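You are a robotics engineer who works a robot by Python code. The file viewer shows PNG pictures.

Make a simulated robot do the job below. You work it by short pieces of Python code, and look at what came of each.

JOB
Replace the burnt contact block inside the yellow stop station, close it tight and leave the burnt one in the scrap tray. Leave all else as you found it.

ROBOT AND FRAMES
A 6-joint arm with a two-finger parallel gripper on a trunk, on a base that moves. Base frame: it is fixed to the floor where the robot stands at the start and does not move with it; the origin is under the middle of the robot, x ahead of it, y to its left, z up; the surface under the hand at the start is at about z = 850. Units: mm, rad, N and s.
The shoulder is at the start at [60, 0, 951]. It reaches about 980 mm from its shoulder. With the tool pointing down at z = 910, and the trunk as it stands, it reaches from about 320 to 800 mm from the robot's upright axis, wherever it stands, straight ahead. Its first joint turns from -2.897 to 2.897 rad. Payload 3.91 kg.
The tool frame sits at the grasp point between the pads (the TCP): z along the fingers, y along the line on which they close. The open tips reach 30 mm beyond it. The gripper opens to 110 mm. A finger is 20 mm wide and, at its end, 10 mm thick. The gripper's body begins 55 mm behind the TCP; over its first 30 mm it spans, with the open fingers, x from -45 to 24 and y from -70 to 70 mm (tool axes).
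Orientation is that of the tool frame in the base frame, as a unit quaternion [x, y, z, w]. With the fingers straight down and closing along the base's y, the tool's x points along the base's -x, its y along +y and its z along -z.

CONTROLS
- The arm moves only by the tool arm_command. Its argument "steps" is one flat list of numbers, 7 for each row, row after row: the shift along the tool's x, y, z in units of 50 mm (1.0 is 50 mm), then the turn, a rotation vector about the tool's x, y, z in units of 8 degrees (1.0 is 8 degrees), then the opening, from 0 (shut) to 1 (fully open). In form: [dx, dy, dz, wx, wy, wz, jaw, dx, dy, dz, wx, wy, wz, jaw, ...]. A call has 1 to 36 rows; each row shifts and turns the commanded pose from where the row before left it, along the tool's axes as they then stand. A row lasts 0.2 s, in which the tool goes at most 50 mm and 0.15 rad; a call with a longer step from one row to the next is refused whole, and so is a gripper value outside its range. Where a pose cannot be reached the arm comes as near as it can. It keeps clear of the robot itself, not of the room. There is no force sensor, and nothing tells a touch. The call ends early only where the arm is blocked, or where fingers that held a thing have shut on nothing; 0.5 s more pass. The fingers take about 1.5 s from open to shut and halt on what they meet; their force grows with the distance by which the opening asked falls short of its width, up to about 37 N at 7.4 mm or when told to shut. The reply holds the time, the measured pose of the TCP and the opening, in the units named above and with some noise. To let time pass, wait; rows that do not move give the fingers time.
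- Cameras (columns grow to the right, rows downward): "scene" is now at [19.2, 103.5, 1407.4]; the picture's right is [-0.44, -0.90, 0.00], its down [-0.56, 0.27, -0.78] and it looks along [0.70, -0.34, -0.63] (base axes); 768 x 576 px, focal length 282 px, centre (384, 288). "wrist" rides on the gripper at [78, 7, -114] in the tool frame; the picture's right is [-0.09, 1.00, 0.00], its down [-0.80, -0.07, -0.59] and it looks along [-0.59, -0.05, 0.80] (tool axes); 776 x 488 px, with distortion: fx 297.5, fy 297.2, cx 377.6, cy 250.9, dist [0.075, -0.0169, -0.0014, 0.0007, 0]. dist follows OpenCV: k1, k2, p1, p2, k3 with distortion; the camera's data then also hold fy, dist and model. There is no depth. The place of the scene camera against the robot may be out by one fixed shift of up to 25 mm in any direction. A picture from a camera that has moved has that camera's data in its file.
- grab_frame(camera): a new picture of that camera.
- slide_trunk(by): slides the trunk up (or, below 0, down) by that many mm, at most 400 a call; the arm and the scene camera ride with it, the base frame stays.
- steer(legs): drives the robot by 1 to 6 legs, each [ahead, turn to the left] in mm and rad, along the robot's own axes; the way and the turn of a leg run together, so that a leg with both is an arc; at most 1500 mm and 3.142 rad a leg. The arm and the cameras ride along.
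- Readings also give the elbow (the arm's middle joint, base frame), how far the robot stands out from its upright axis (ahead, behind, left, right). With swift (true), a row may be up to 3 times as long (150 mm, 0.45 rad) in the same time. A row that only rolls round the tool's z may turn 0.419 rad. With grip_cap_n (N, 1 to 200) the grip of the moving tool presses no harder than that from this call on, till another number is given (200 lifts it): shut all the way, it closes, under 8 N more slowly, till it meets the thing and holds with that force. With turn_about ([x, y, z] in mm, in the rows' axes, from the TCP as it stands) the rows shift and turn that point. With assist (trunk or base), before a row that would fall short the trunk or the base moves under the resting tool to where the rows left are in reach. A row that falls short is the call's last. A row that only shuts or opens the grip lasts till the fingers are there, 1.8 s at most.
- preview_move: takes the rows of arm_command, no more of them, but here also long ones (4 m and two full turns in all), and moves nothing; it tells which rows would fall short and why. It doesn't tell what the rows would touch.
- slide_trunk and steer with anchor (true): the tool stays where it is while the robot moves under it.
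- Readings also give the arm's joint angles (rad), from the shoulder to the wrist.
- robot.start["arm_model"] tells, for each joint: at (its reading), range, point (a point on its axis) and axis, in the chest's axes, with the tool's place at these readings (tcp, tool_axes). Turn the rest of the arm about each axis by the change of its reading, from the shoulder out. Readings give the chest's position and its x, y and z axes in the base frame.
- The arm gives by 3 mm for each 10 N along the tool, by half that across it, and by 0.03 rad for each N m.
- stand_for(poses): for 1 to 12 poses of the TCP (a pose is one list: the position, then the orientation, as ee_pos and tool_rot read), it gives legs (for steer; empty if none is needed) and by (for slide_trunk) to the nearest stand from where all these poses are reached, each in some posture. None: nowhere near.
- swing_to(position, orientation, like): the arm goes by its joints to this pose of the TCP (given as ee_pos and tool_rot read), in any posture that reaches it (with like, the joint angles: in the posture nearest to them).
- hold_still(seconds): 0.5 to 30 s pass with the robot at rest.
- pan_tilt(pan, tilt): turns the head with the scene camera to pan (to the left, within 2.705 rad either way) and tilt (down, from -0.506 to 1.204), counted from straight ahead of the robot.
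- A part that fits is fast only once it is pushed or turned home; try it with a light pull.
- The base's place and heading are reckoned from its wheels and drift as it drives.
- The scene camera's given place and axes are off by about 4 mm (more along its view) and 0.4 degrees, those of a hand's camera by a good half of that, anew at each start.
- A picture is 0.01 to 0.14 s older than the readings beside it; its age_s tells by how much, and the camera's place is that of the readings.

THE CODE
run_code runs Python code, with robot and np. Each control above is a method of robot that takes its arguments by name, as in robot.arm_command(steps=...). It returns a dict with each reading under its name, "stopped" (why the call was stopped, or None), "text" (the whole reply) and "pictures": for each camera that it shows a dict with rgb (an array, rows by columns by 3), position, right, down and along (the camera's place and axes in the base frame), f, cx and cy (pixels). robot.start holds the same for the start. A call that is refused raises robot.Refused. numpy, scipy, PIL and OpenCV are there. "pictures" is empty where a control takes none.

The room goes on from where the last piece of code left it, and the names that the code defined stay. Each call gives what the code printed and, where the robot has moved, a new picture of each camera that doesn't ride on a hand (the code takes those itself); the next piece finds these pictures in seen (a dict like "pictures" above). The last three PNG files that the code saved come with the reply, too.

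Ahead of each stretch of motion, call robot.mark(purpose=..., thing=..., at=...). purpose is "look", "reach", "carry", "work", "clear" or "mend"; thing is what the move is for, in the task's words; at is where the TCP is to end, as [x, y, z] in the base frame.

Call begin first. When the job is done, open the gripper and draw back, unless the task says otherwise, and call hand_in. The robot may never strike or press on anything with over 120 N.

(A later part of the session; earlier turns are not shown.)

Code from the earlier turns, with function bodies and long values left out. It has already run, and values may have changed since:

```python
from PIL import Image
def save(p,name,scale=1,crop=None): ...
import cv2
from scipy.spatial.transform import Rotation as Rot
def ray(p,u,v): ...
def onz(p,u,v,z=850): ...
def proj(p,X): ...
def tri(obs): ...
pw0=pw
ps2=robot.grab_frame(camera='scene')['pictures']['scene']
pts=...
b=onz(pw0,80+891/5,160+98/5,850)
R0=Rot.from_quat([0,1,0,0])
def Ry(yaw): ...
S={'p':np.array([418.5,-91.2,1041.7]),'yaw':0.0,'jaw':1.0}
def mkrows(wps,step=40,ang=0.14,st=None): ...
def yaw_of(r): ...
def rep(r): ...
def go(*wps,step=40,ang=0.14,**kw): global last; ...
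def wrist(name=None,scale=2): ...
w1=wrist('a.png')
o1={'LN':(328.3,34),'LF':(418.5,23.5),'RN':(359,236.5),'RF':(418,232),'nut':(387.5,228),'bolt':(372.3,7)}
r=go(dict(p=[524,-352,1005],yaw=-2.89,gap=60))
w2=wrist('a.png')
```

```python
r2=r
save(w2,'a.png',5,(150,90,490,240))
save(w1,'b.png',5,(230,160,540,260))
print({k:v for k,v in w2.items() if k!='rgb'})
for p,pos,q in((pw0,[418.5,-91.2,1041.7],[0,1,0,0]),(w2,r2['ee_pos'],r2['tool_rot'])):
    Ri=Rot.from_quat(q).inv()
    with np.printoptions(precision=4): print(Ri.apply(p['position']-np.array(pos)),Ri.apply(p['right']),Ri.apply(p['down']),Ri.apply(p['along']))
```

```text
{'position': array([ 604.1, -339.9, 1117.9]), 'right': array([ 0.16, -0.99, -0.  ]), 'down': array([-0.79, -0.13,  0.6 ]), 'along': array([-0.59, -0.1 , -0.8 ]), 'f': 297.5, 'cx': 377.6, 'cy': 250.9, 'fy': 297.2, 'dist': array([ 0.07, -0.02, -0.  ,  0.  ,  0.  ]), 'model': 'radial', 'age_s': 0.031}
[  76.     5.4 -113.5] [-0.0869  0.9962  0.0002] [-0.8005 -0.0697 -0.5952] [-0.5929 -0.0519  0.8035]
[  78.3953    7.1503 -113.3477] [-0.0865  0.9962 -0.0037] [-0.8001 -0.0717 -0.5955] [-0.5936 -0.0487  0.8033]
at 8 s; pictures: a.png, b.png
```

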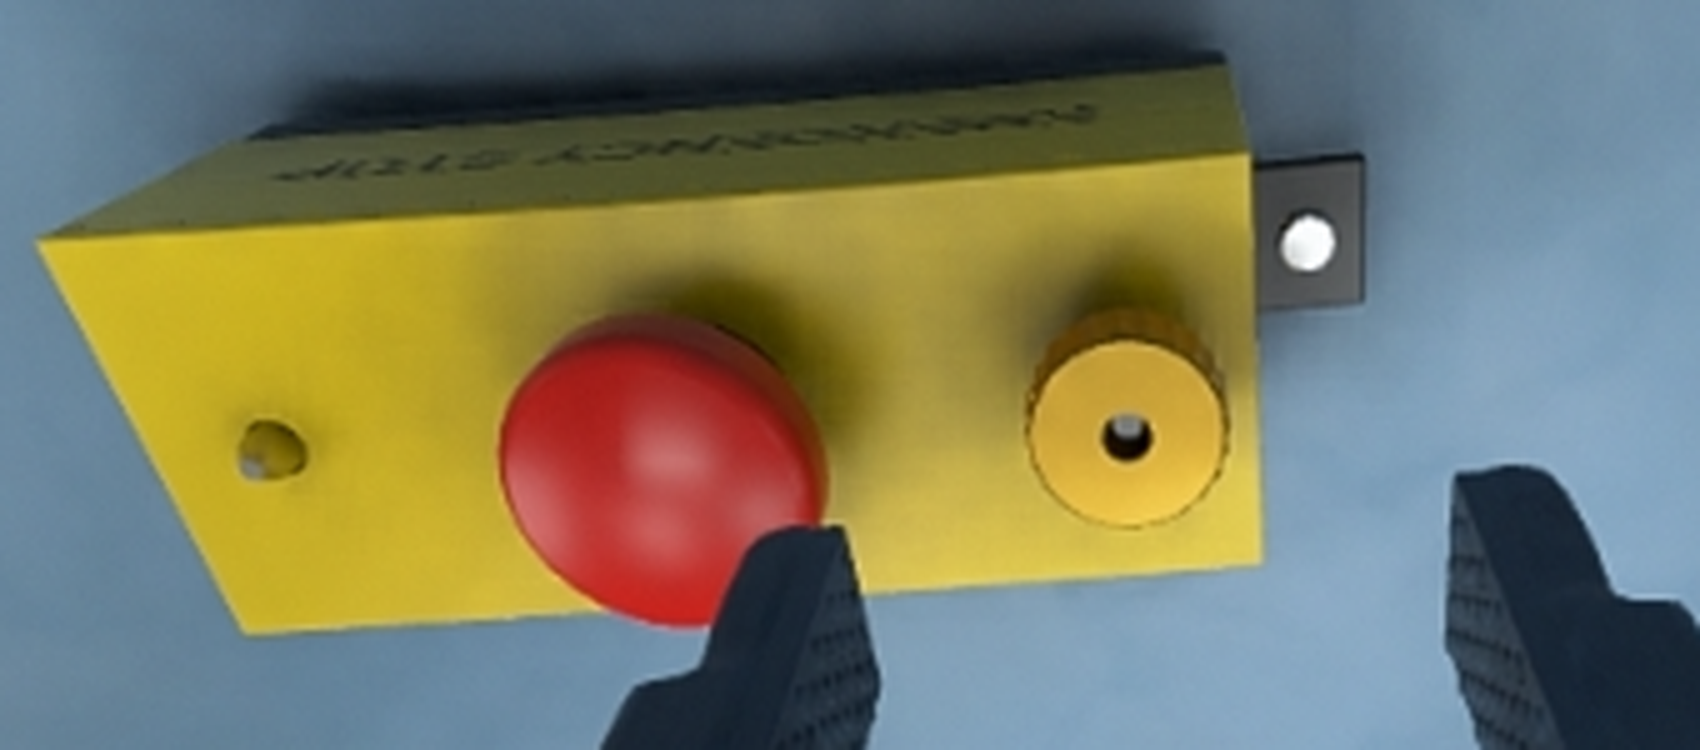

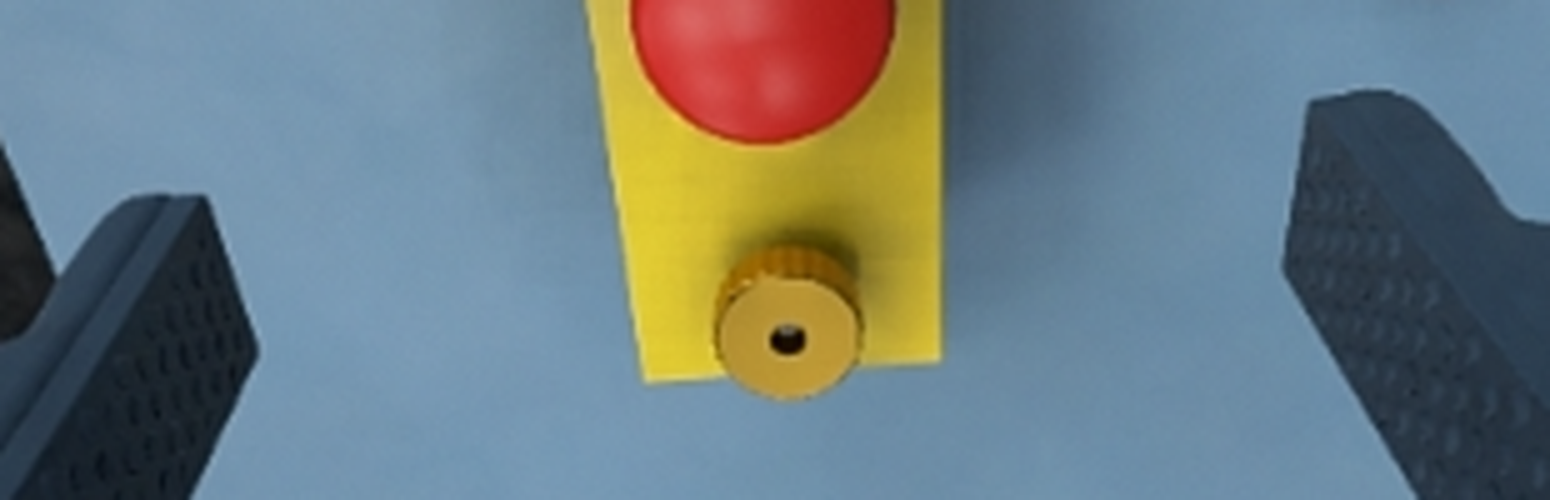

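```python
from scipy.optimize import least_squares
c2=lambda x,y:(150+x/5,90+y/5)
c1=lambda x,y:(300+x/5,0+y/5)
c1b=lambda x,y:(230+x/5,160+y/5)
obs={'LF':[(w2,*c2(36,240)),(w1,*c1(595,118)),(pw0,271,257)],
 'LN':[(w2,*c2(245,635)),(w1,*c1(141,169)),(pw0,237,207)],
 'RF':[(w2,*c2(1250,152)),(w1,*c1(592,1161)),(pw0,141.4,293.8)],
 'RN':[(w2,*c2(1264,564)),(w1,*c1(294,1183)),(pw0,93.2,253.2)],
 'nut':[(w2,*c2(1128,437)),(w1,*c1(438,1139)),(pw0,121.4,281.6)],
 'bolt':[(w1,*c1(362,38)),(pw0,281.6,201.2)]}
fing=[((1,-30.15),c2(843,526)),((-1,-30.15),c2(881,682)),((1,30.15),c2(1455,474)),((-1,30.15),c2(1444,638)),
      ((1,-55.2),c1b(206,196)),((-1,-55.2),c1b(260,352)),((1,55.2),c1b(1309,101)),((-1,55.2),c1b(1283,266))]
camT0=dict(pw0);camT0.pop('rgb');camT0.update(position=np.array([77.6,6.6,-113.6]),right=np.array([-0.0869,0.9962,0.0002]),down=np.array([-0.8005,-0.0697,-0.5952]),along=np.array([-0.5929,-0.0519,0.8035]))
for (sx,y),uv in fing: print(sx,y,onz(camT0,*uv,30))
def corr(p,x):
    M=np.stack([p['right'],p['down'],p['along']],1)
    M2=M@Rot.from_rotvec(x[3:6]).as_matrix()
    q=dict(p);q.update(position=p['position']+M@x[:3],right=M2[:,0],down=M2[:,1],along=M2[:,2]);return q
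keys=list(obs)
for k in keys: print(k,tri(obs[k]))
def res(x,usef):
    out=[x[:3]/2.5*0.4,x[3:6]/0.005*0.4]
    for i,k in enumerate(keys):
        for p,u,v in obs[k]: out.append((proj(corr(p,x),x[8+3*i:11+3*i])[0]-(u,v))*0.6)
    out.append([(x[6]-10)*.3,(x[7]-30)*1])
    if usef:
        for (sx,y),uv in fing: out.append(proj(corr(camT0,x),[sx*x[6],y,x[7]])[0]-uv)
    return np.concatenate(out)
x0=np.concatenate([np.zeros(6),[10,30]]+[tri(obs[k])[0] for k in keys])
for usef in(0,1):
    s=least_squares(res,x0,args=(usef,));print(s.x[:3],s.x[3:6]*1000,s.x[6:8],np.sqrt(np.mean(s.fun**2)));print(s.x[8:].reshape(-1,3))
HE=s.x[:6].copy()
```

```text
1 -30.15 [ 10.59 -30.37  30.  ]
-1 -30.15 [ -8.68 -30.1   30.  ]
1 30.15 [10.82 33.34 30.  ]
-1 30.15 [-8.48 32.98 30.  ]
1 -55.2 [ 10.28 -55.61  30.  ]
-1 -55.2 [ -9.25 -55.48  30.  ]
1 55.2 [10.83 58.52 30.  ]
-1 55.2 [-8.12 58.53 30.  ]
LF (array([ 519.16, -207.93,  913.42]), [1.27, 2.52, 2.13])
LN (array([ 461.75, -221.77,  912.35]), [0.9, 1.89, 1.72])
RF (array([ 557.8 , -361.63,  911.74]), [0.7, 2.11, 1.97])
RN (array([ 500.77, -376.1 ,  911.71]), [0.66, 1.91, 1.76])
nut (array([ 524.74, -351.12,  929.01]), [0.7, 2.12, 2.01])
bolt (array([ 485.76, -202.34,  858.96]), [1.77, 1.77])
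[-0.91  3.43  2.35] [-0.21 -4.21  8.7 ] [10. 30.] 0.19945268603047414
[[ 518.74 -210.27  917.  ]
 [ 462.37 -223.57  916.27]
 [ 555.08 -361.15  916.8 ]
 [ 499.2  -374.79  916.68]
 [ 522.88 -350.6   933.71]
 [ 487.25 -205.23  860.  ]]
[-1.05  0.14  6.3 ] [ 0.07 -2.89  6.45] [ 9.3  29.86] 0.3545729671454457
[[ 518.54 -209.93  911.6 ]
 [ 462.16 -223.39  910.96]
 [ 555.39 -360.98  911.4 ]
 [ 499.51 -374.74  911.35]
 [ 523.13 -350.48  928.35]
 [ 486.94 -204.89  855.3 ]]
at 8 s; pictures: none, as the robot has not moved
```

```python
def res(x):
    out=[x[:3]/2.5*0.4,x[3:6]/0.005*0.4]
    for i,k in enumerate(keys):
        for p,u,v in obs[k]:
            j=[id(pw0),id(w1),id(w2)].index(id(p));q=corr(p,x);q['position']=q['position']+x[-9:].reshape(3,3)[j]
            out.append((proj(q,x[9+3*i:12+3*i])[0]-(u,v)))
    out.append([(x[6]-10)*.3,(x[7]-30)*1]);out.append(x[-9:]/0.7*0.4)
    for (sx,y),uv in fing: out.append(proj(corr(camT0,x),[sx*x[6],y+np.sign(y)*x[8],x[7]])[0]-uv)
    return np.concatenate(out)
x0=np.concatenate([np.zeros(6),[10,30,1]]+[tri(obs[k])[0] for k in keys]+[np.zeros(9)])
s=least_squares(res,x0);print(s.x[:3],s.x[3:6]*1000,s.x[6:9],np.sqrt(np.mean(s.fun**2)));print(s.x[9:].reshape(-1,3))
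HE=s.x[:6].copy();camT=corr(camT0,HE)
P={k:s.x[9+3*i:12+3*i] for i,k in enumerate(keys)}
def tool_from_cam(p):
    M=np.stack([p['right'],p['down'],p['along']],1);Mt=np.stack([camT0['right'],camT0['down'],camT0['along']],1)
    R=Rot.from_matrix(M@Mt.T);return p['position']-R.apply(camT0['position']),R
for p in (pw0,w1,w2):
    t,R=tool_from_cam(p);print(t,R.apply([0,0,1])*1000)
for i in range(3):
    g=robot.grab_frame(camera='wrist');print(g.get('ee_pos'),tool_from_cam(g['pictures']['wrist'])[0])
W2=corr(w2,HE)
zn=P['nut'][2]
print('nut dia',np.linalg.norm(onz(W2,*c2(1025,432),zn)-onz(W2,*c2(1231,428),zn)))
print('pin',tri([(W2,*c2(252,466)),(corr(w1,HE),*c1(378,323))]))
print('bolt R',onz(W2,*c2(1307,243),P['bolt'][2]))
print('centre',np.mean([P[k] for k in('LF','LN','RF','RN')],0), np.arctan2(*(P['RF']+P['RN']-P['LF']-P['LN'])[[1,0]])+np.pi/2)
```

```text
[-1.43  0.34  3.03] [-1.52 -0.42  4.5 ] [ 9.5  29.94  1.01] 0.22649667468186255
[[ 518.64 -209.23  913.74]
 [ 462.04 -222.92  912.97]
 [ 556.   -360.76  913.21]
 [ 499.82 -374.78  913.1 ]
 [ 523.51 -350.3   930.23]
 [ 487.04 -204.5   855.9 ]
 [   0.04    0.75   -0.27]
 [   0.52   -0.89   -0.07]
 [  -0.55    0.14    0.34]]
[ 420.1  -92.4 1041.6] [    0.    -0. -1000.]
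[ 505.99 -286.42 1043.92] [  -5.35    5.46 -999.97]
[ 527.04 -352.8  1004.48] [   -2.27    -0.16 -1000.  ]
None [ 527.04 -352.8  1004.48]
None [ 527.04 -352.8  1004.48]
None [ 527.04 -352.8  1004.48]
nut dia 26.852699453814374
pin (array([ 494.36, -232.59,  918.33]), [0.35, 0.35])
bolt R [ 531.49 -379.49  855.9 ]
centre [ 509.13 -291.92  913.25] 0.24275428753071582
at 8 s; pictures: none, as the robot has not moved
```

```python
def sync(p,yaw=False):
    t,R=tool_from_cam(p);x=-R.apply([1,0,0]);y=np.arctan2(x[1],x[0]);y+=2*np.pi*np.round((S['yaw']-y)/2/np.pi)
    print('cam tool',t,'d',t-S['p'],'yaw %.4f'%y,'tilt',R.apply([0,0,1])[:2]*1000)
    S['p']=t
    if yaw:S['yaw']=y
def look(p):
    t,R=tool_from_cam(p);x=-R.apply([1,0,0]);y=np.arctan2(x[1],x[0]);y+=2*np.pi*np.round((S['yaw']-y)/2/np.pi)
    print('cam tool',t,'d',t-S['p'],'yaw %.4f'%y,'tilt',R.apply([0,0,1])[:2]*1000)
sync(w2)
NUT=np.array([523.3,-350.3])
robot.mark(purpose='reach',thing='thumb nut of the stop station',at=[523.3,-350.3,947])
r=go(dict(p=[*NUT,966],yaw=-3.55,gap=42))
w3=wrist('a.png');look(w3)
save(w3,'b.png',6,(280,140,480,300))
```

```text
cam tool [ 527.04 -352.8  1004.48] d [ 3.04 -0.8  -0.52] yaw -2.8906 tilt [-2.27 -0.16]
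t 9.7 pos [521.8, -350.4, 967.7] err [-1.5 -0.1  1.7] yaw -3.554 (cmd -3.550) tilt [-1.  4.] gap 42.3 q [0.649, 0.499, 0.0, 1.478, 0.002, 1.169, 2.902] chest 951.4 stopped None
cam tool [ 521.98 -351.12  967.42] d [-1.32 -0.82  1.42] yaw -3.5543 tilt [-1.65  2.74]
at 10 s; pictures: scene, a.png, b.png
```

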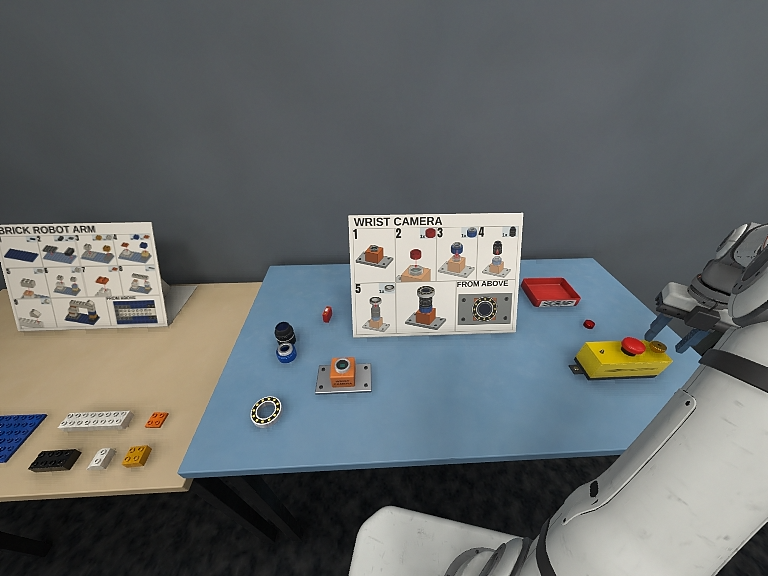

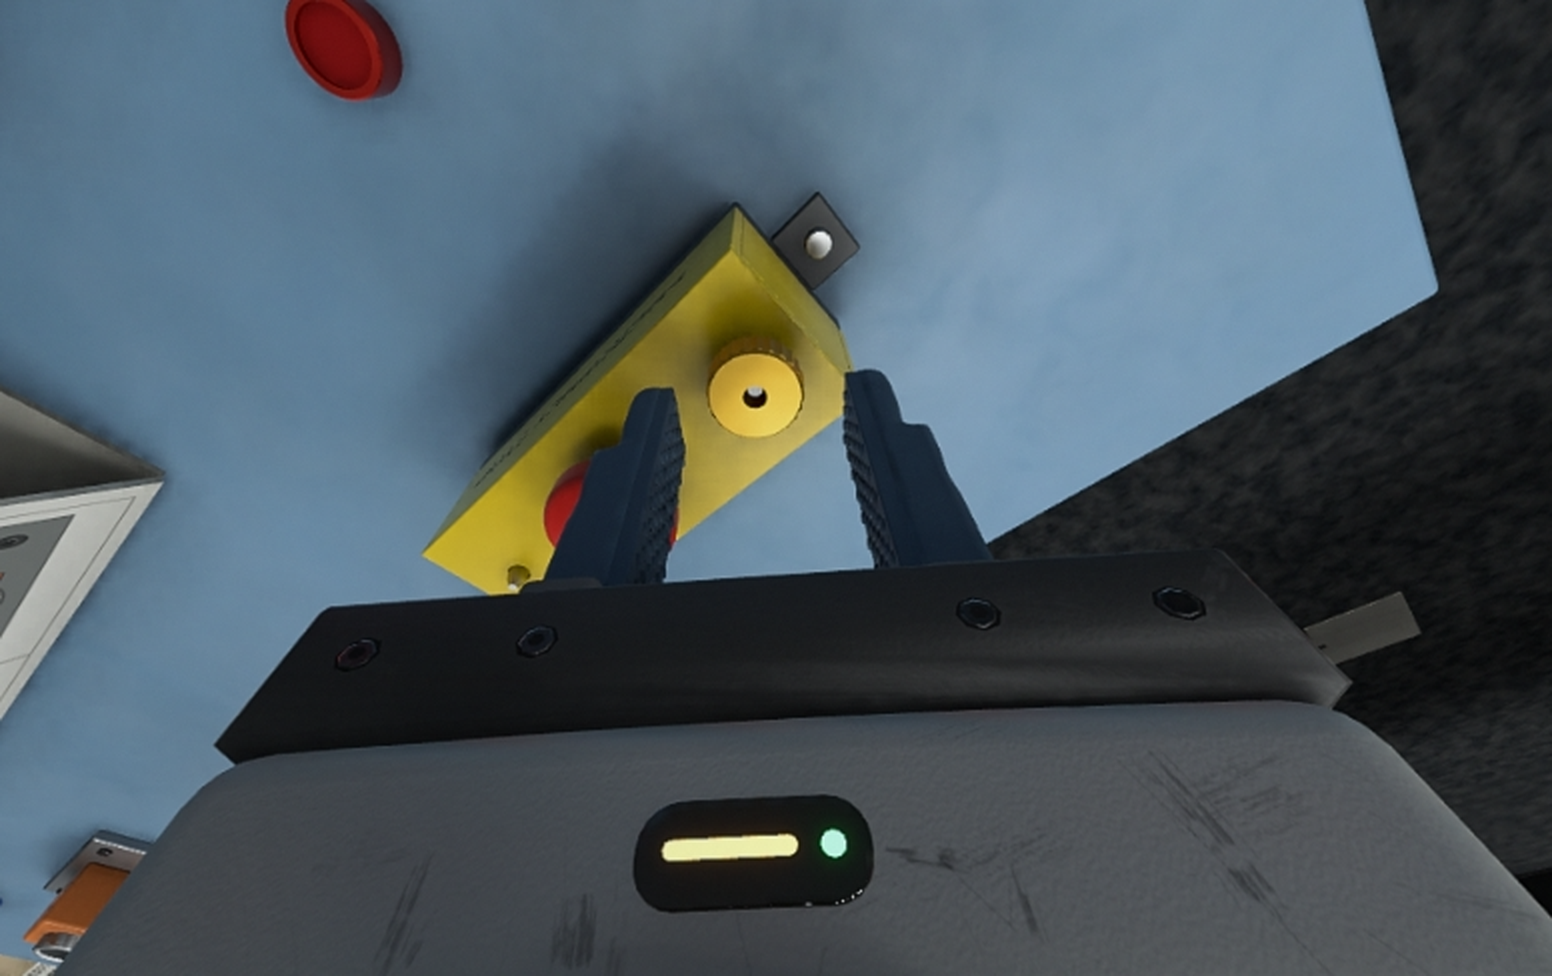

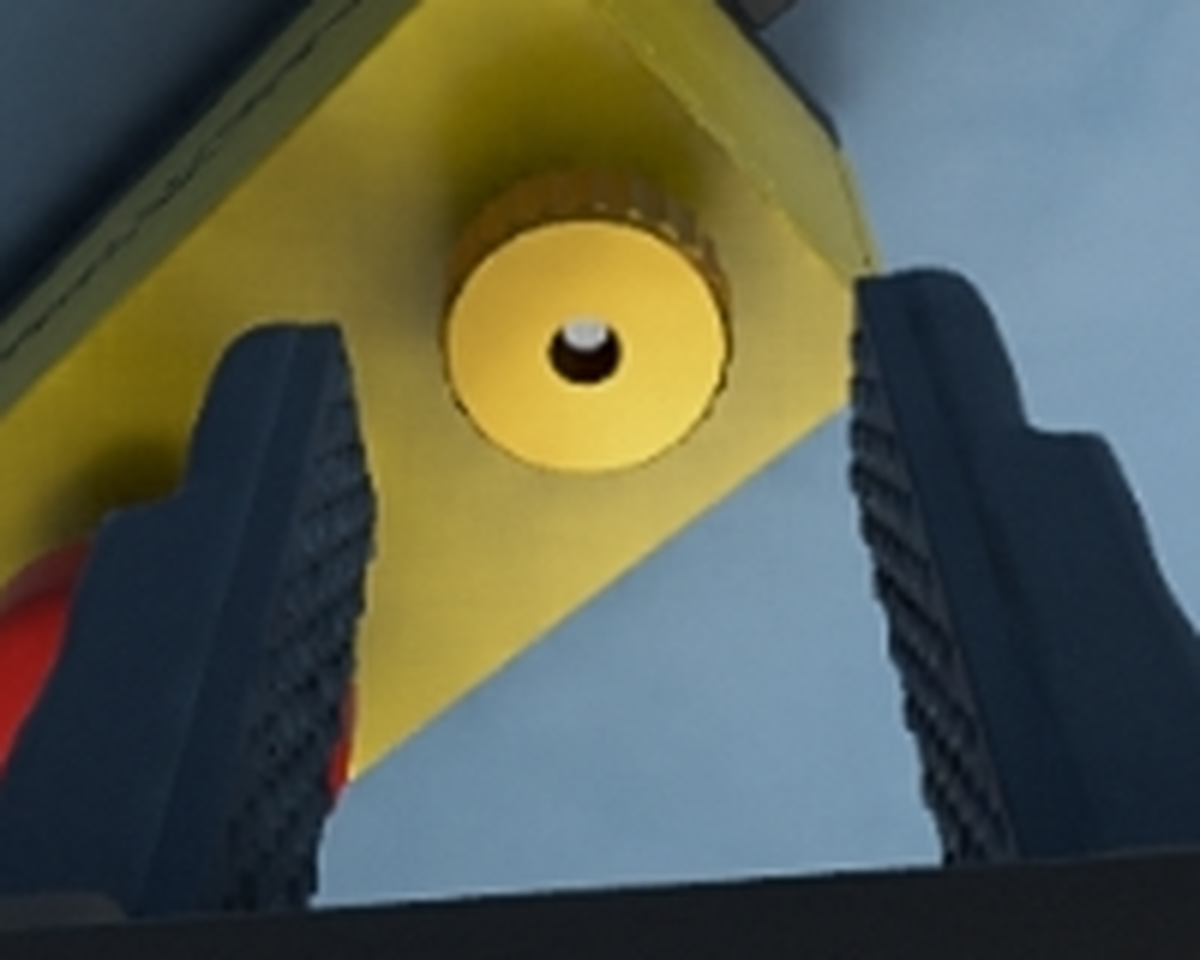

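```python
c3=lambda x,y:(280+x/6,140+y/6)
W1=corr(w1,HE);W3=corr(w3,HE);W0=corr(pw0,HE)
print(onz(W3,*c3(585,351),930.2), tri([(W3,*c3(585,351)),(W2,*c2(1128,437)),(W1,*c1(438,1139)),(W0,121.4,281.6)]))
print('RF',tri([(W3,367,126)]+[(corr(p,HE),u,v) for p,u,v in obs['RF']]),'LF',tri([(W3,210.7,277)]+[(corr(p,HE),u,v) for p,u,v in obs['LF']]))
def onx(p,u,v,x):
    o,d=ray(p,u,v); return o+d*(x-o[0])/d[0]
for uv in [(858,280),(965,280),(1030,428),(1103,438),(1160,570)]: print(onx(camT,*c3(*uv),10))
print(onx(camT,495,279,10))
# button
print('button',tri([(W1,*c1(412,805)),(W2,*c2(662,475))]))
for z in (935,940): print(np.linalg.norm(onz(W1,*c1(281,810),z)-onz(W1,*c1(546,805),z)))
print('table',tri([(W3,82,237),(W0,395,256)]), 'ear corner',tri([(W3,409.5,96),(W2,*c2(1365,153))]))
```

```text
[ 523.79 -350.18  930.2 ] (array([ 523.54, -350.32,  929.99]), [0.25, 0.55, 0.83, 0.99])
RF (array([ 555.83, -360.96,  913.04]), [0.64, 0.75, 0.83, 0.72]) LF (array([ 518.81, -209.4 ,  913.75]), [0.3, 0.69, 1.52, 1.17])
[10.   22.23 28.66]
[10.   30.77 26.81]
[10.   31.16  1.83]
[10.   35.75 -0.42]
[ 10.    35.43 -17.14]
[ 10.    35.65 -41.84]
button (array([ 508.73, -290.73,  930.47]), [0.36, 0.36])
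39.6892002941785
38.79027310504083
table (array([578.5 , -85.4 , 851.49]), [0.66, 0.66]) ear corner (array([ 544.99, -386.51,  850.35]), [0.35, 0.35])
at 10 s; pictures: none, as the robot has not moved
```

```python
S['p']=np.array([521.9,-350.8,966.5])
NUT=np.array([523.6,-350.3])
r=go(dict(p=[*NUT,947],gap=38),step=12)
r=go(dict(gap=0,now=True))
w4=wrist();look(w4)
save(w4,'b.png',6,(280,160,480,320))
```

```text
t 10.5 pos [524.6, -349.3, 946.9] err [ 1.   1.  -0.1] yaw -3.552 (cmd -3.550) tilt [-1.  4.] gap 39.1 q [0.646, 0.52, 0.0, 1.501, 0.002, 1.124, 2.904] chest 951.4 stopped None
t 11.3 pos [524.5, -348.8, 947.8] err [0.9 1.5 0.8] yaw -3.552 (cmd -3.550) tilt [-1.  4.] gap 24.6 q [0.646, 0.52, 0.0, 1.499, 0.002, 1.126, 2.904] chest 951.4 stopped None
cam tool [ 525.1  -350.26  946.66] d [ 1.5   0.04 -0.34] yaw -3.5541 tilt [-0.45  3.4 ]
at 11 s; pictures: scene, b.png
```

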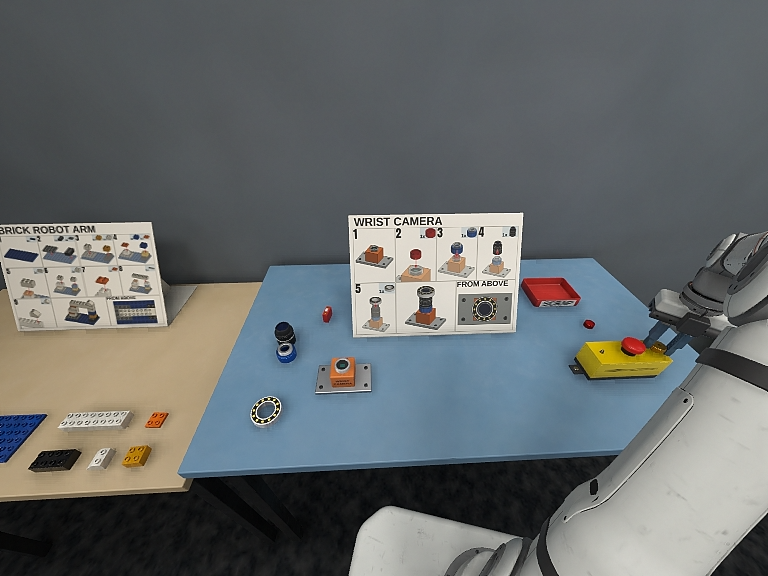

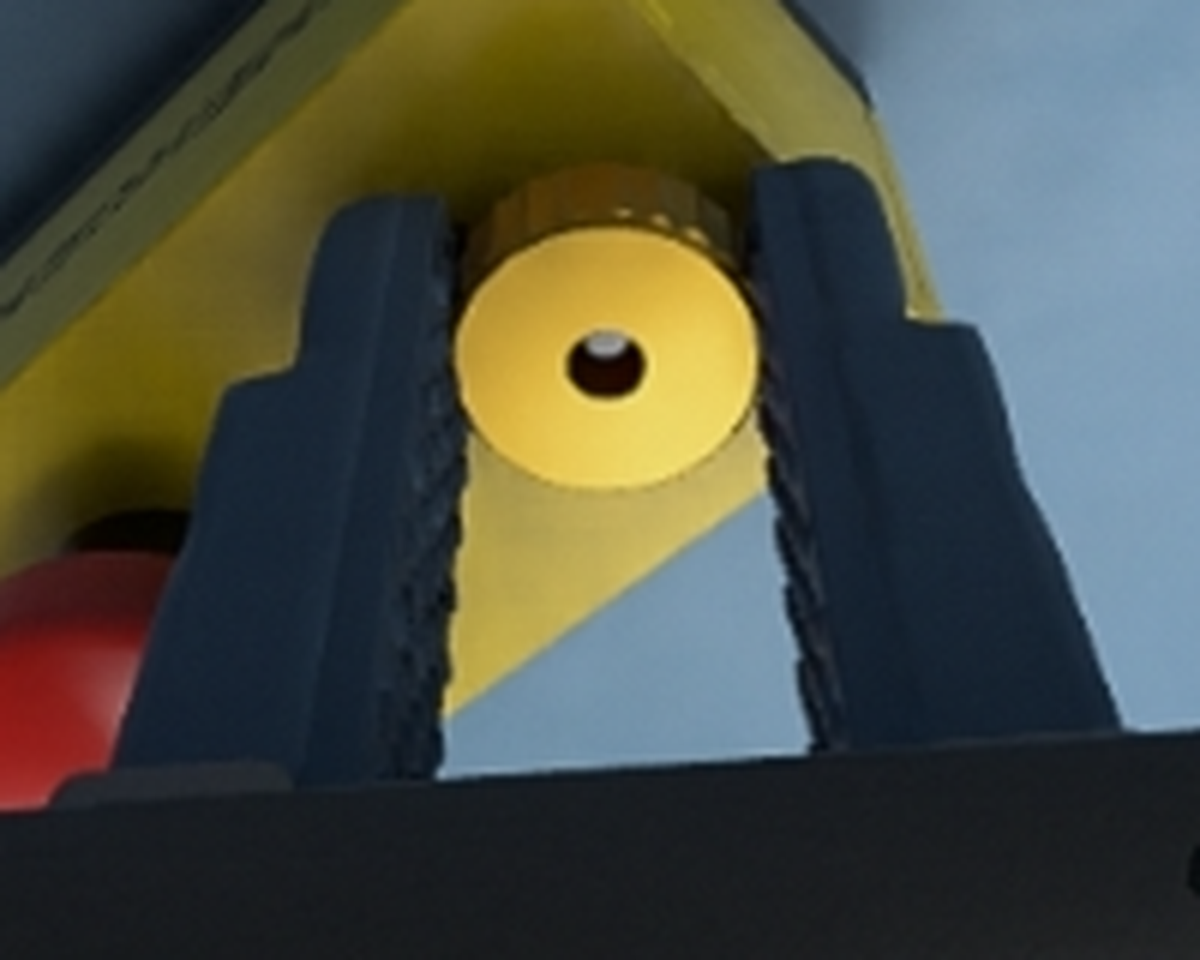

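```python
c4=lambda x,y:(280+x/6,160+y/6)
print(onz(corr(w4,HE),*c4(605,363),930.1), onz(camT,*c4(605,363),16.6))
robot.mark(purpose='work',thing='thumb nut of the stop station',at=[523.3,-350.3,948])
r=go(dict(p=[522.7,-350.3,947.6],yaw=-3.15,ang=0.135),dict(yaw=2.25,ang=0.3))
w5=wrist('a.png');look(w5)
save(w5,'b.png',6,(280,160,480,320))
```

```text
[ 524.74 -349.99  930.1 ] [-0.43 -0.05 16.6 ]
t 15.9 pos [523.2, -350.2, 948.7] err [0.5 0.1 1.1] yaw 2.255 (cmd 2.250) tilt [ 6. -1.] gap 24.6 q [0.646, 0.513, 0.0, 1.506, 0.0, 1.117, -2.899] chest 951.4 stopped None
cam tool [ 524.85 -350.75  948.18] d [ 2.15 -0.45  0.58] yaw 2.2524 tilt [ 3.62 -4.15]
at 16 s; pictures: scene, a.png, b.png
```

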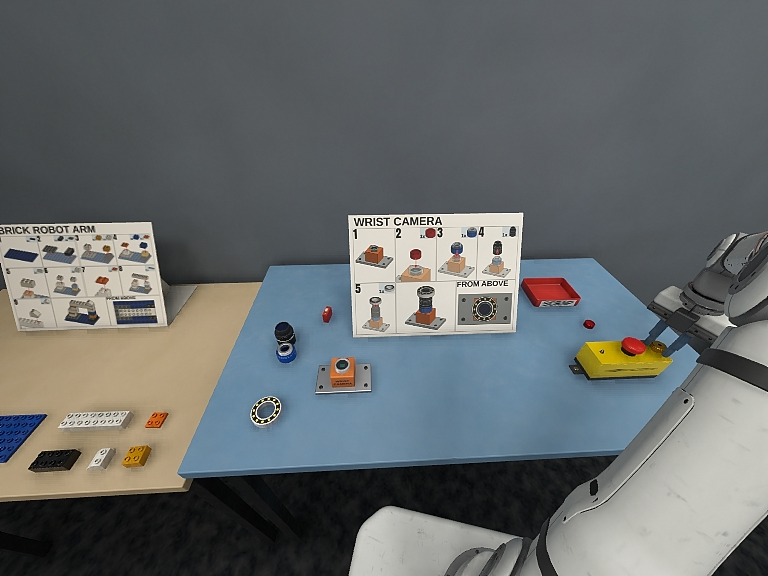

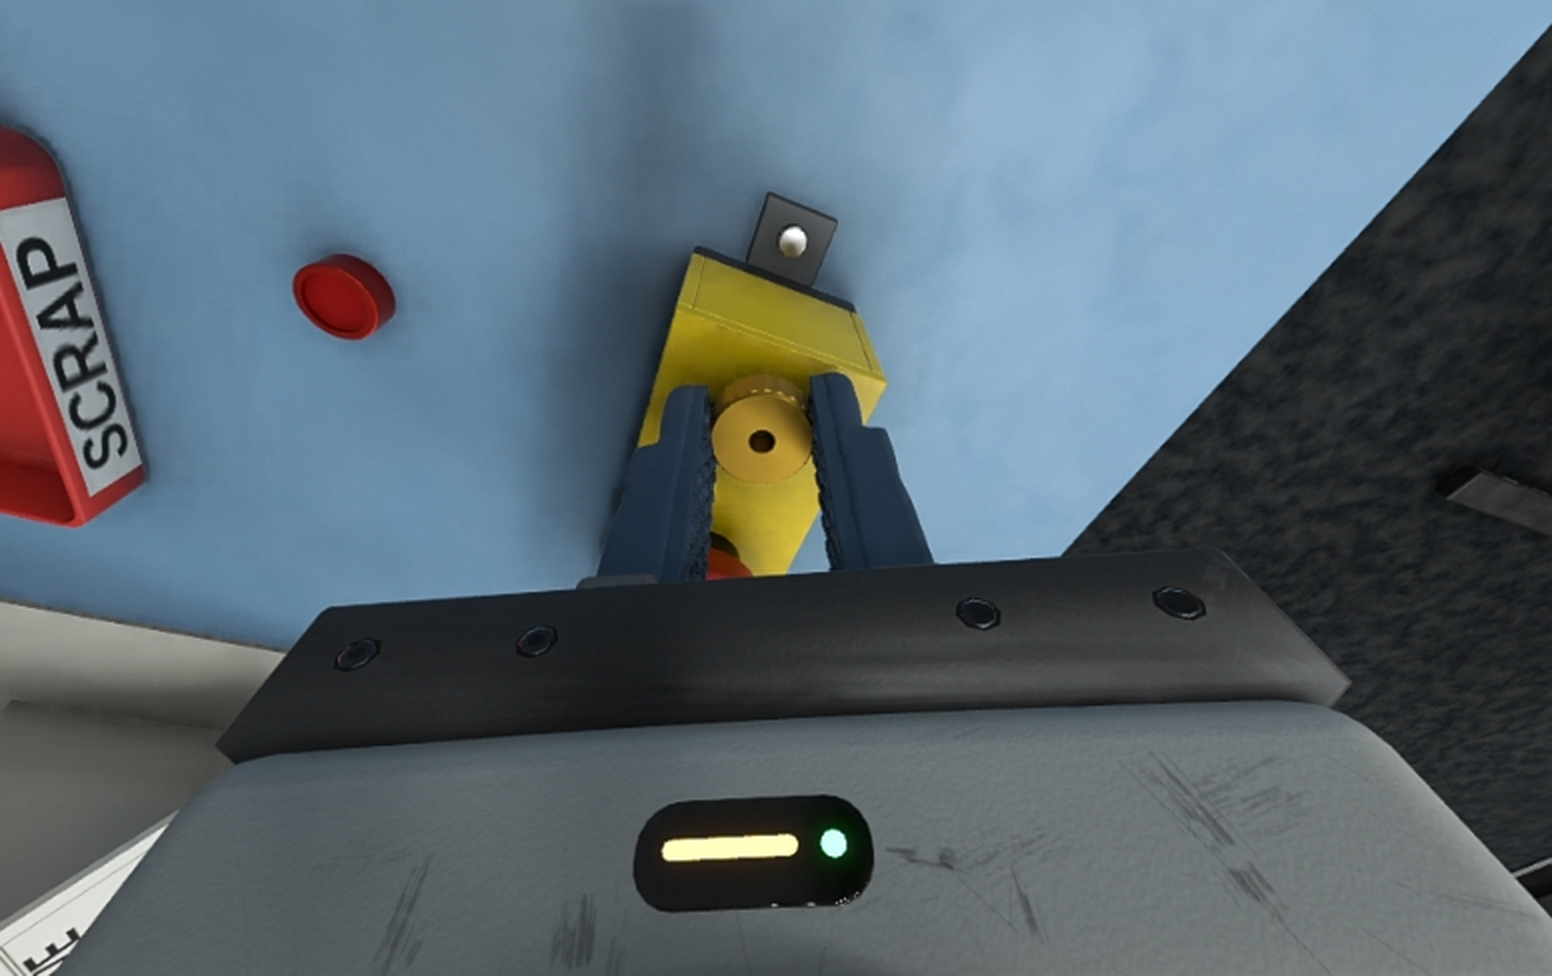

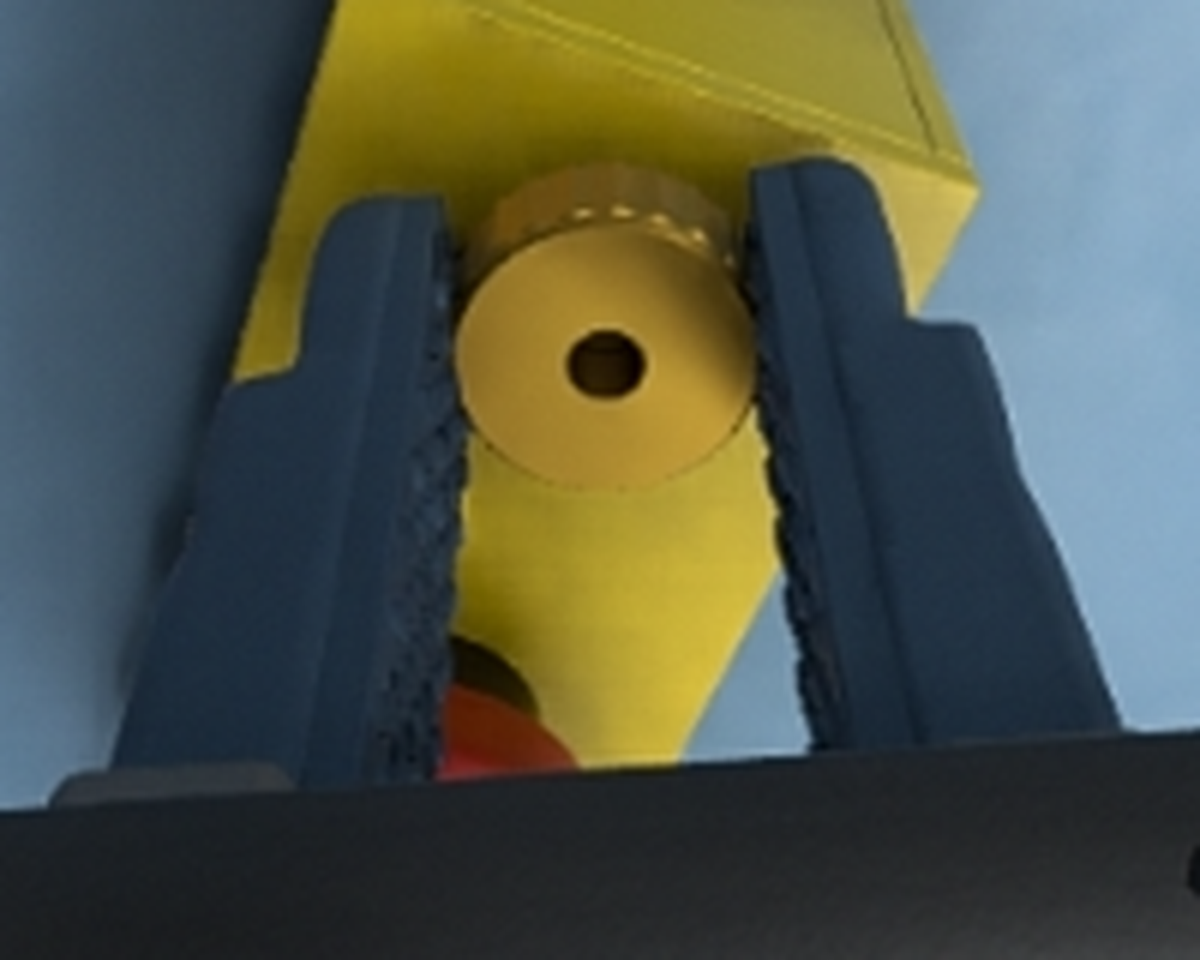

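```python
def shift(pa,pb,box):
    x0,y0,x1,y1=box
    a=cv2.cvtColor(np.asarray(pa['rgb']).astype(np.uint8),cv2.COLOR_RGB2GRAY).astype(np.float32)
    b=cv2.cvtColor(np.asarray(pb['rgb']).astype(np.uint8),cv2.COLOR_RGB2GRAY).astype(np.float32)
    m=12
    A=np.asarray(pa['rgb']).astype(np.float32)[y0:y1,x0:x1];B=np.asarray(pb['rgb']).astype(np.float32)[y0-m:y1+m,x0-m:x1+m]
    k=5
    A=cv2.resize(A,None,fx=k,fy=k,interpolation=cv2.INTER_CUBIC);B=cv2.resize(B,None,fx=k,fy=k,interpolation=cv2.INTER_CUBIC)
    c=cv2.matchTemplate(B,A,cv2.TM_CCOEFF_NORMED);_,mx,_,loc=cv2.minMaxLoc(c)
    return np.array(loc)/k-m,round(mx,3)
r=go(dict(p=[523.2,-350.3,952]))
w6=wrist();look(w6)
print('cover edge',shift(w5,w6,(340,120,430,175)),'nut',shift(w5,w6,(365,205,398,235)))
save(w6,'b.png',4,(280,80,480,300))
```

```text
t 16.3 pos [523.2, -350.2, 948.7] err [ 0.   0.1 -3.3] yaw 2.255 (cmd 2.250) tilt [ 4. -2.] gap 24.6 q [0.646, 0.513, 0.0, 1.508, 0.0, 1.117, -2.899] chest 951.2 stopped None
cam tool [ 524.86 -350.76  948.2 ] d [ 1.66 -0.46 -3.8 ] yaw 2.2529 tilt [ 3.12 -4.06]
cover edge (array([0., 0.]), 0.999) nut (array([0., 0.]), 0.999)
at 16 s; pictures: scene, b.png
```

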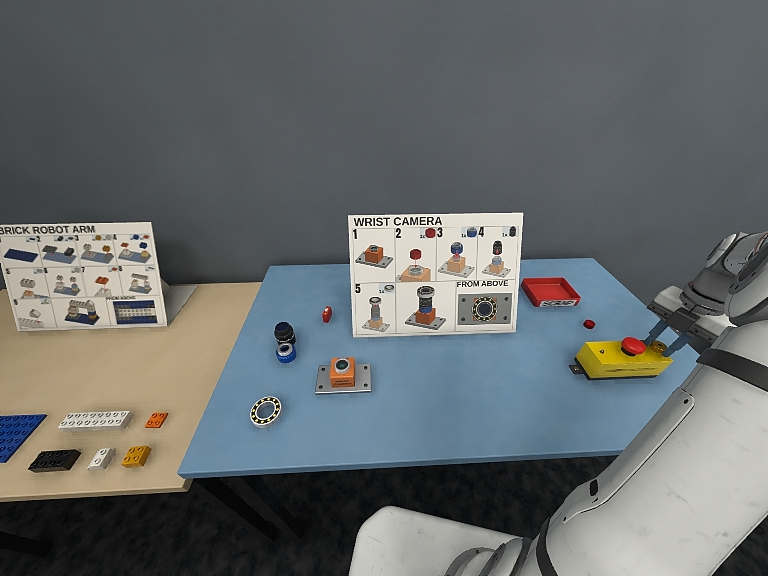

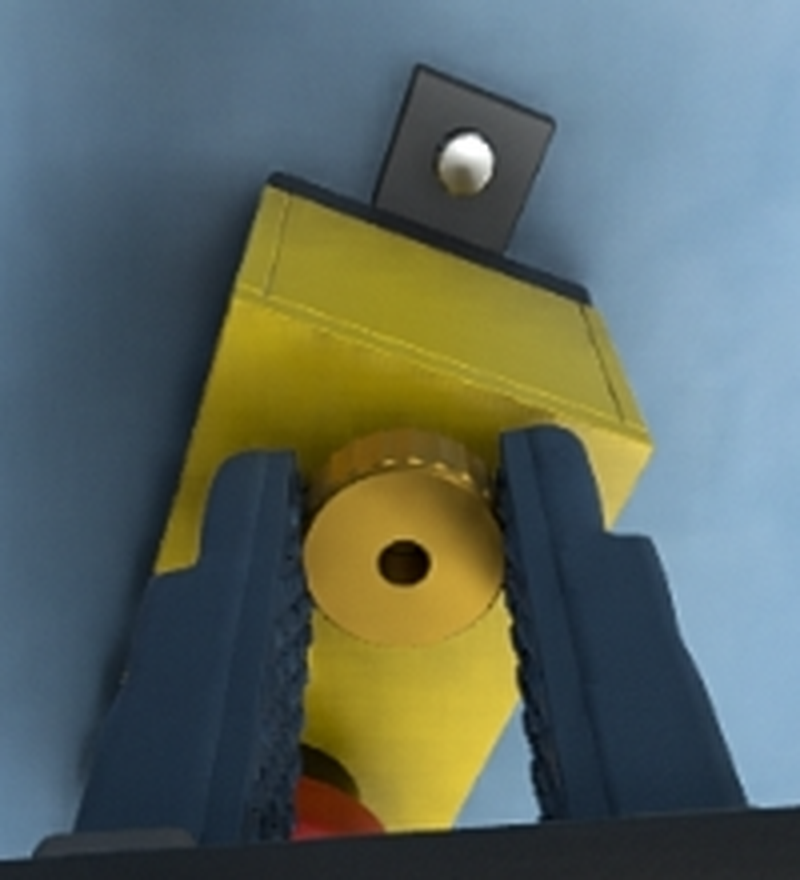

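```python
robot.mark(purpose='work',thing='thumb nut of the stop station',at=[523.3,-350.3,953])
r=go(dict(p=[523.2,-350.3,948.5]),dict(gap=37,now=True),dict(yaw=-3.55,ang=0.415),dict(gap=0,now=True))
w7=wrist();look(w7)
r=go(dict(p=[523.2,-350.3,953],yaw=-3.15,ang=0.135),dict(yaw=2.25,ang=0.34))
w8=wrist();look(w8)
print('cover edge',shift(w5,w8,(340,120,430,175)),'nut',shift(w5,w8,(365,205,398,235)))
save(w8,'b.png',4,(280,80,480,300))
```

```text
t 20.8 pos [521.5, -347.5, 948.3] err [-1.7  2.8 -0.2] yaw -3.552 (cmd -3.550) tilt [0. 0.] gap 24.4 q [0.646, 0.511, 0.0, 1.51, 0.002, 1.121, 2.906] chest 951.4 stopped None
cam tool [ 522.52 -349.17  948.45] d [-0.68  1.13 -0.05] yaw -3.5538 tilt [ 0.71 -0.03]
t 25.1 pos [522.8, -348.8, 949.4] err [-0.4  1.5 -3.6] yaw 2.253 (cmd 2.250) tilt [-1.  3.] gap 24.3 q [0.646, 0.511, 0.0, 1.504, 0.002, 1.127, -2.897] chest 951.4 stopped None
cam tool [ 522.33 -349.    948.4 ] d [-0.87  1.3  -4.6 ] yaw 2.2507 tilt [-1.9   1.82]
cover edge (array([-0.4, -4.6]), 0.992) nut (array([-0.4, -4. ]), 0.982)
at 25 s; pictures: scene, b.png
```

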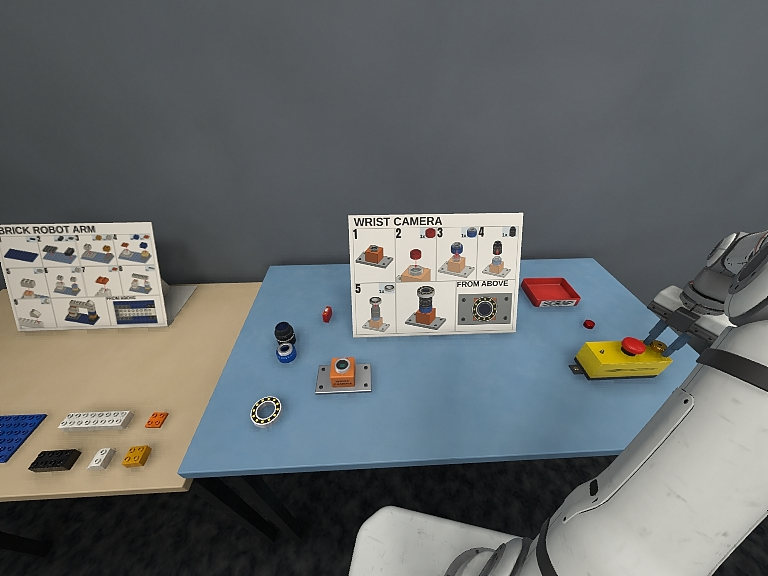

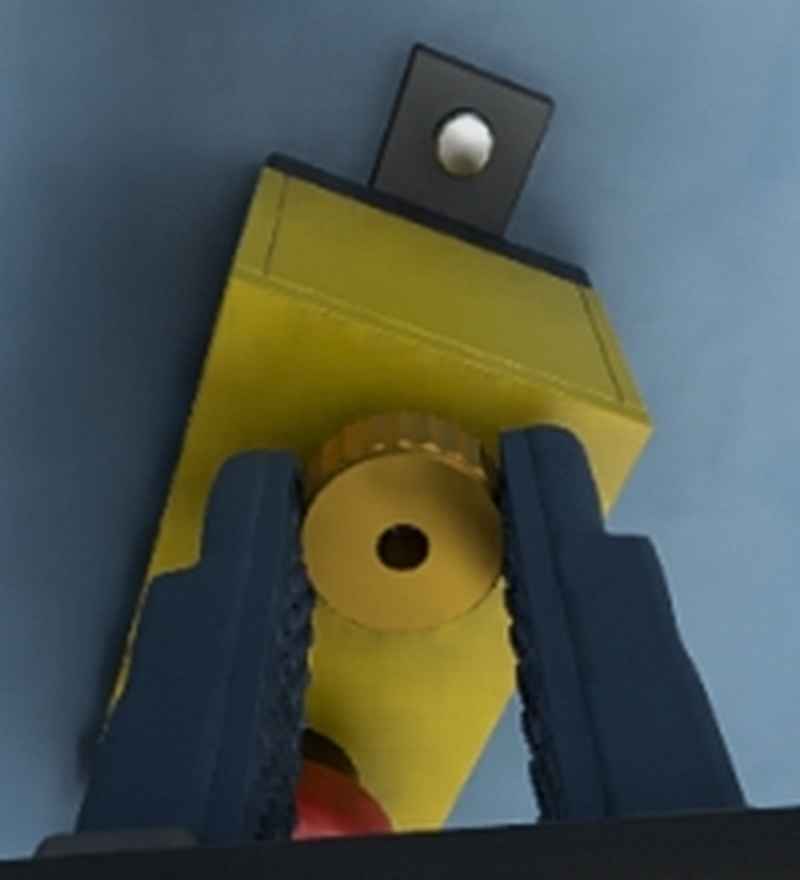

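```python
for n,b in dict(ear=(372,92,422,132),baseL=(340,118,360,134),baseR=(415,143,435,162),topR=(432,178,450,200),topL=(330,145,350,162),hole=(372,212,390,229)).items(): print(n,shift(w5,w8,b))
ims=[Image.fromarray(np.asarray(p['rgb']).astype(np.uint8)).crop((310,90,460,260)).resize((750,850),Image.LANCZOS) for p in (w4,w7)]
im=Image.new('RGB',(1500,850));[im.paste(i,(750*k,0)) for k,i in enumerate(ims)];im.save('a.png')
print('nut w7->w8',shift(w7,w8,(372,208,390,229)))
```

```text
ear (array([-0.4, -4.8]), 0.987)
baseL (array([-0.6, -4.6]), 0.988)
baseR (array([-0.2, -4.4]), 0.995)
topR (array([-0.2, -4.8]), 0.996)
topL (array([-0.6, -5. ]), 0.994)
hole (array([-0.2, -4. ]), 0.991)
nut w7->w8 (array([0., 0.]), 0.987)
at 25 s; pictures: a.png
```

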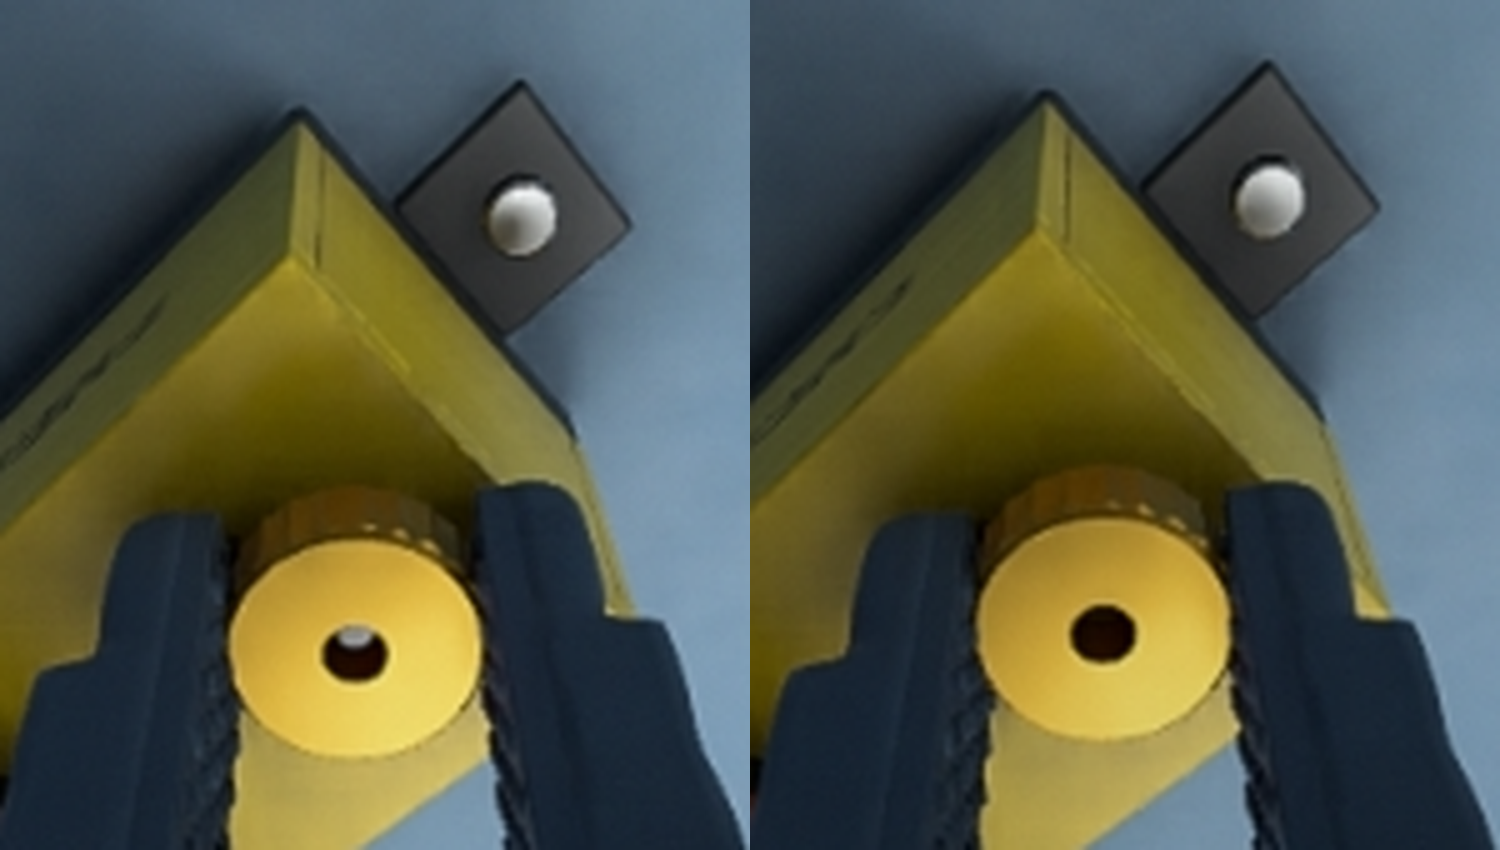

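```python
def holes(lst,name):
    im=Image.new('RGB',(400*len(lst),400))
    for k,(p,u,v) in enumerate(lst):
        a=np.asarray(p['rgb']).astype(float)[v-10:v+10,u-10:u+10]
        a=(np.clip(a/110,0,1)**0.7*255).astype(np.uint8)
        im.paste(Image.fromarray(a).resize((400,400),Image.BICUBIC),(400*k,0))
    im.save(name)
holes([(w4,381,220),(w5,381,220),(w7,381,216),(w8,381,216)],'a.png')
```

```text
at 25 s; pictures: a.png
```

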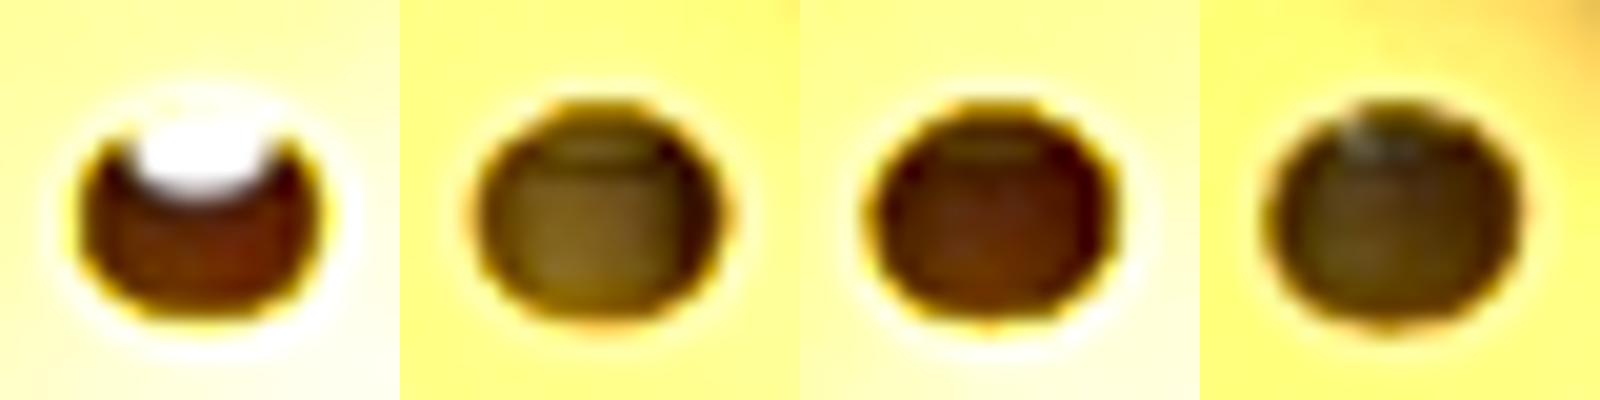

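```python
strokes=2
def unscrew(z):
    global strokes
    r=go(dict(p=[523.7,-350.6,z]),dict(gap=37,now=True),dict(yaw=-3.55,ang=0.415),dict(gap=0,now=True))
    a=wrist();look(a);z0=r['ee_pos'][2]
    r=go(dict(p=[523.7,-350.6,z+5],yaw=-3.15,ang=0.135),dict(yaw=2.25,ang=0.34))
    b=wrist();look(b);strokes+=1
    print('rise',r['ee_pos'][2]-z0,'slip',shift(a,b,(372,208,390,229)))
    return r['ee_pos'][2]-z0,a,b
rise,w9,w10=unscrew(949.0)
save(w10,'b.png',4,(280,80,480,300))
```

```text
t 29.6 pos [524.1, -349.0, 950.0] err [0.4 1.6 1. ] yaw -3.551 (cmd -3.550) tilt [-0. -2.] gap 23.6 q [0.646, 0.515, 0.0, 1.503, -0.002, 1.124, 2.908] chest 951.4 stopped None
cam tool [ 524.02 -350.11  948.95] d [ 0.32  0.49 -0.05] yaw -3.5529 tilt [ 1.87 -3.43]
t 33.9 pos [523.5, -348.3, 950.7] err [-0.2  2.3 -3.3] yaw 2.250 (cmd 2.250) tilt [-4. -3.] gap 22.8 q [0.644, 0.513, 0.0, 1.501, -0.003, 1.127, -2.896] chest 951.4 stopped None
cam tool [ 524.77 -350.01  950.31] d [ 1.07  0.59 -3.69] yaw 2.2494 tilt [-2.28 -1.44]
rise 0.7000000000000455 slip (array([0., 0.]), 0.981)
at 34 s; pictures: scene, b.png
```

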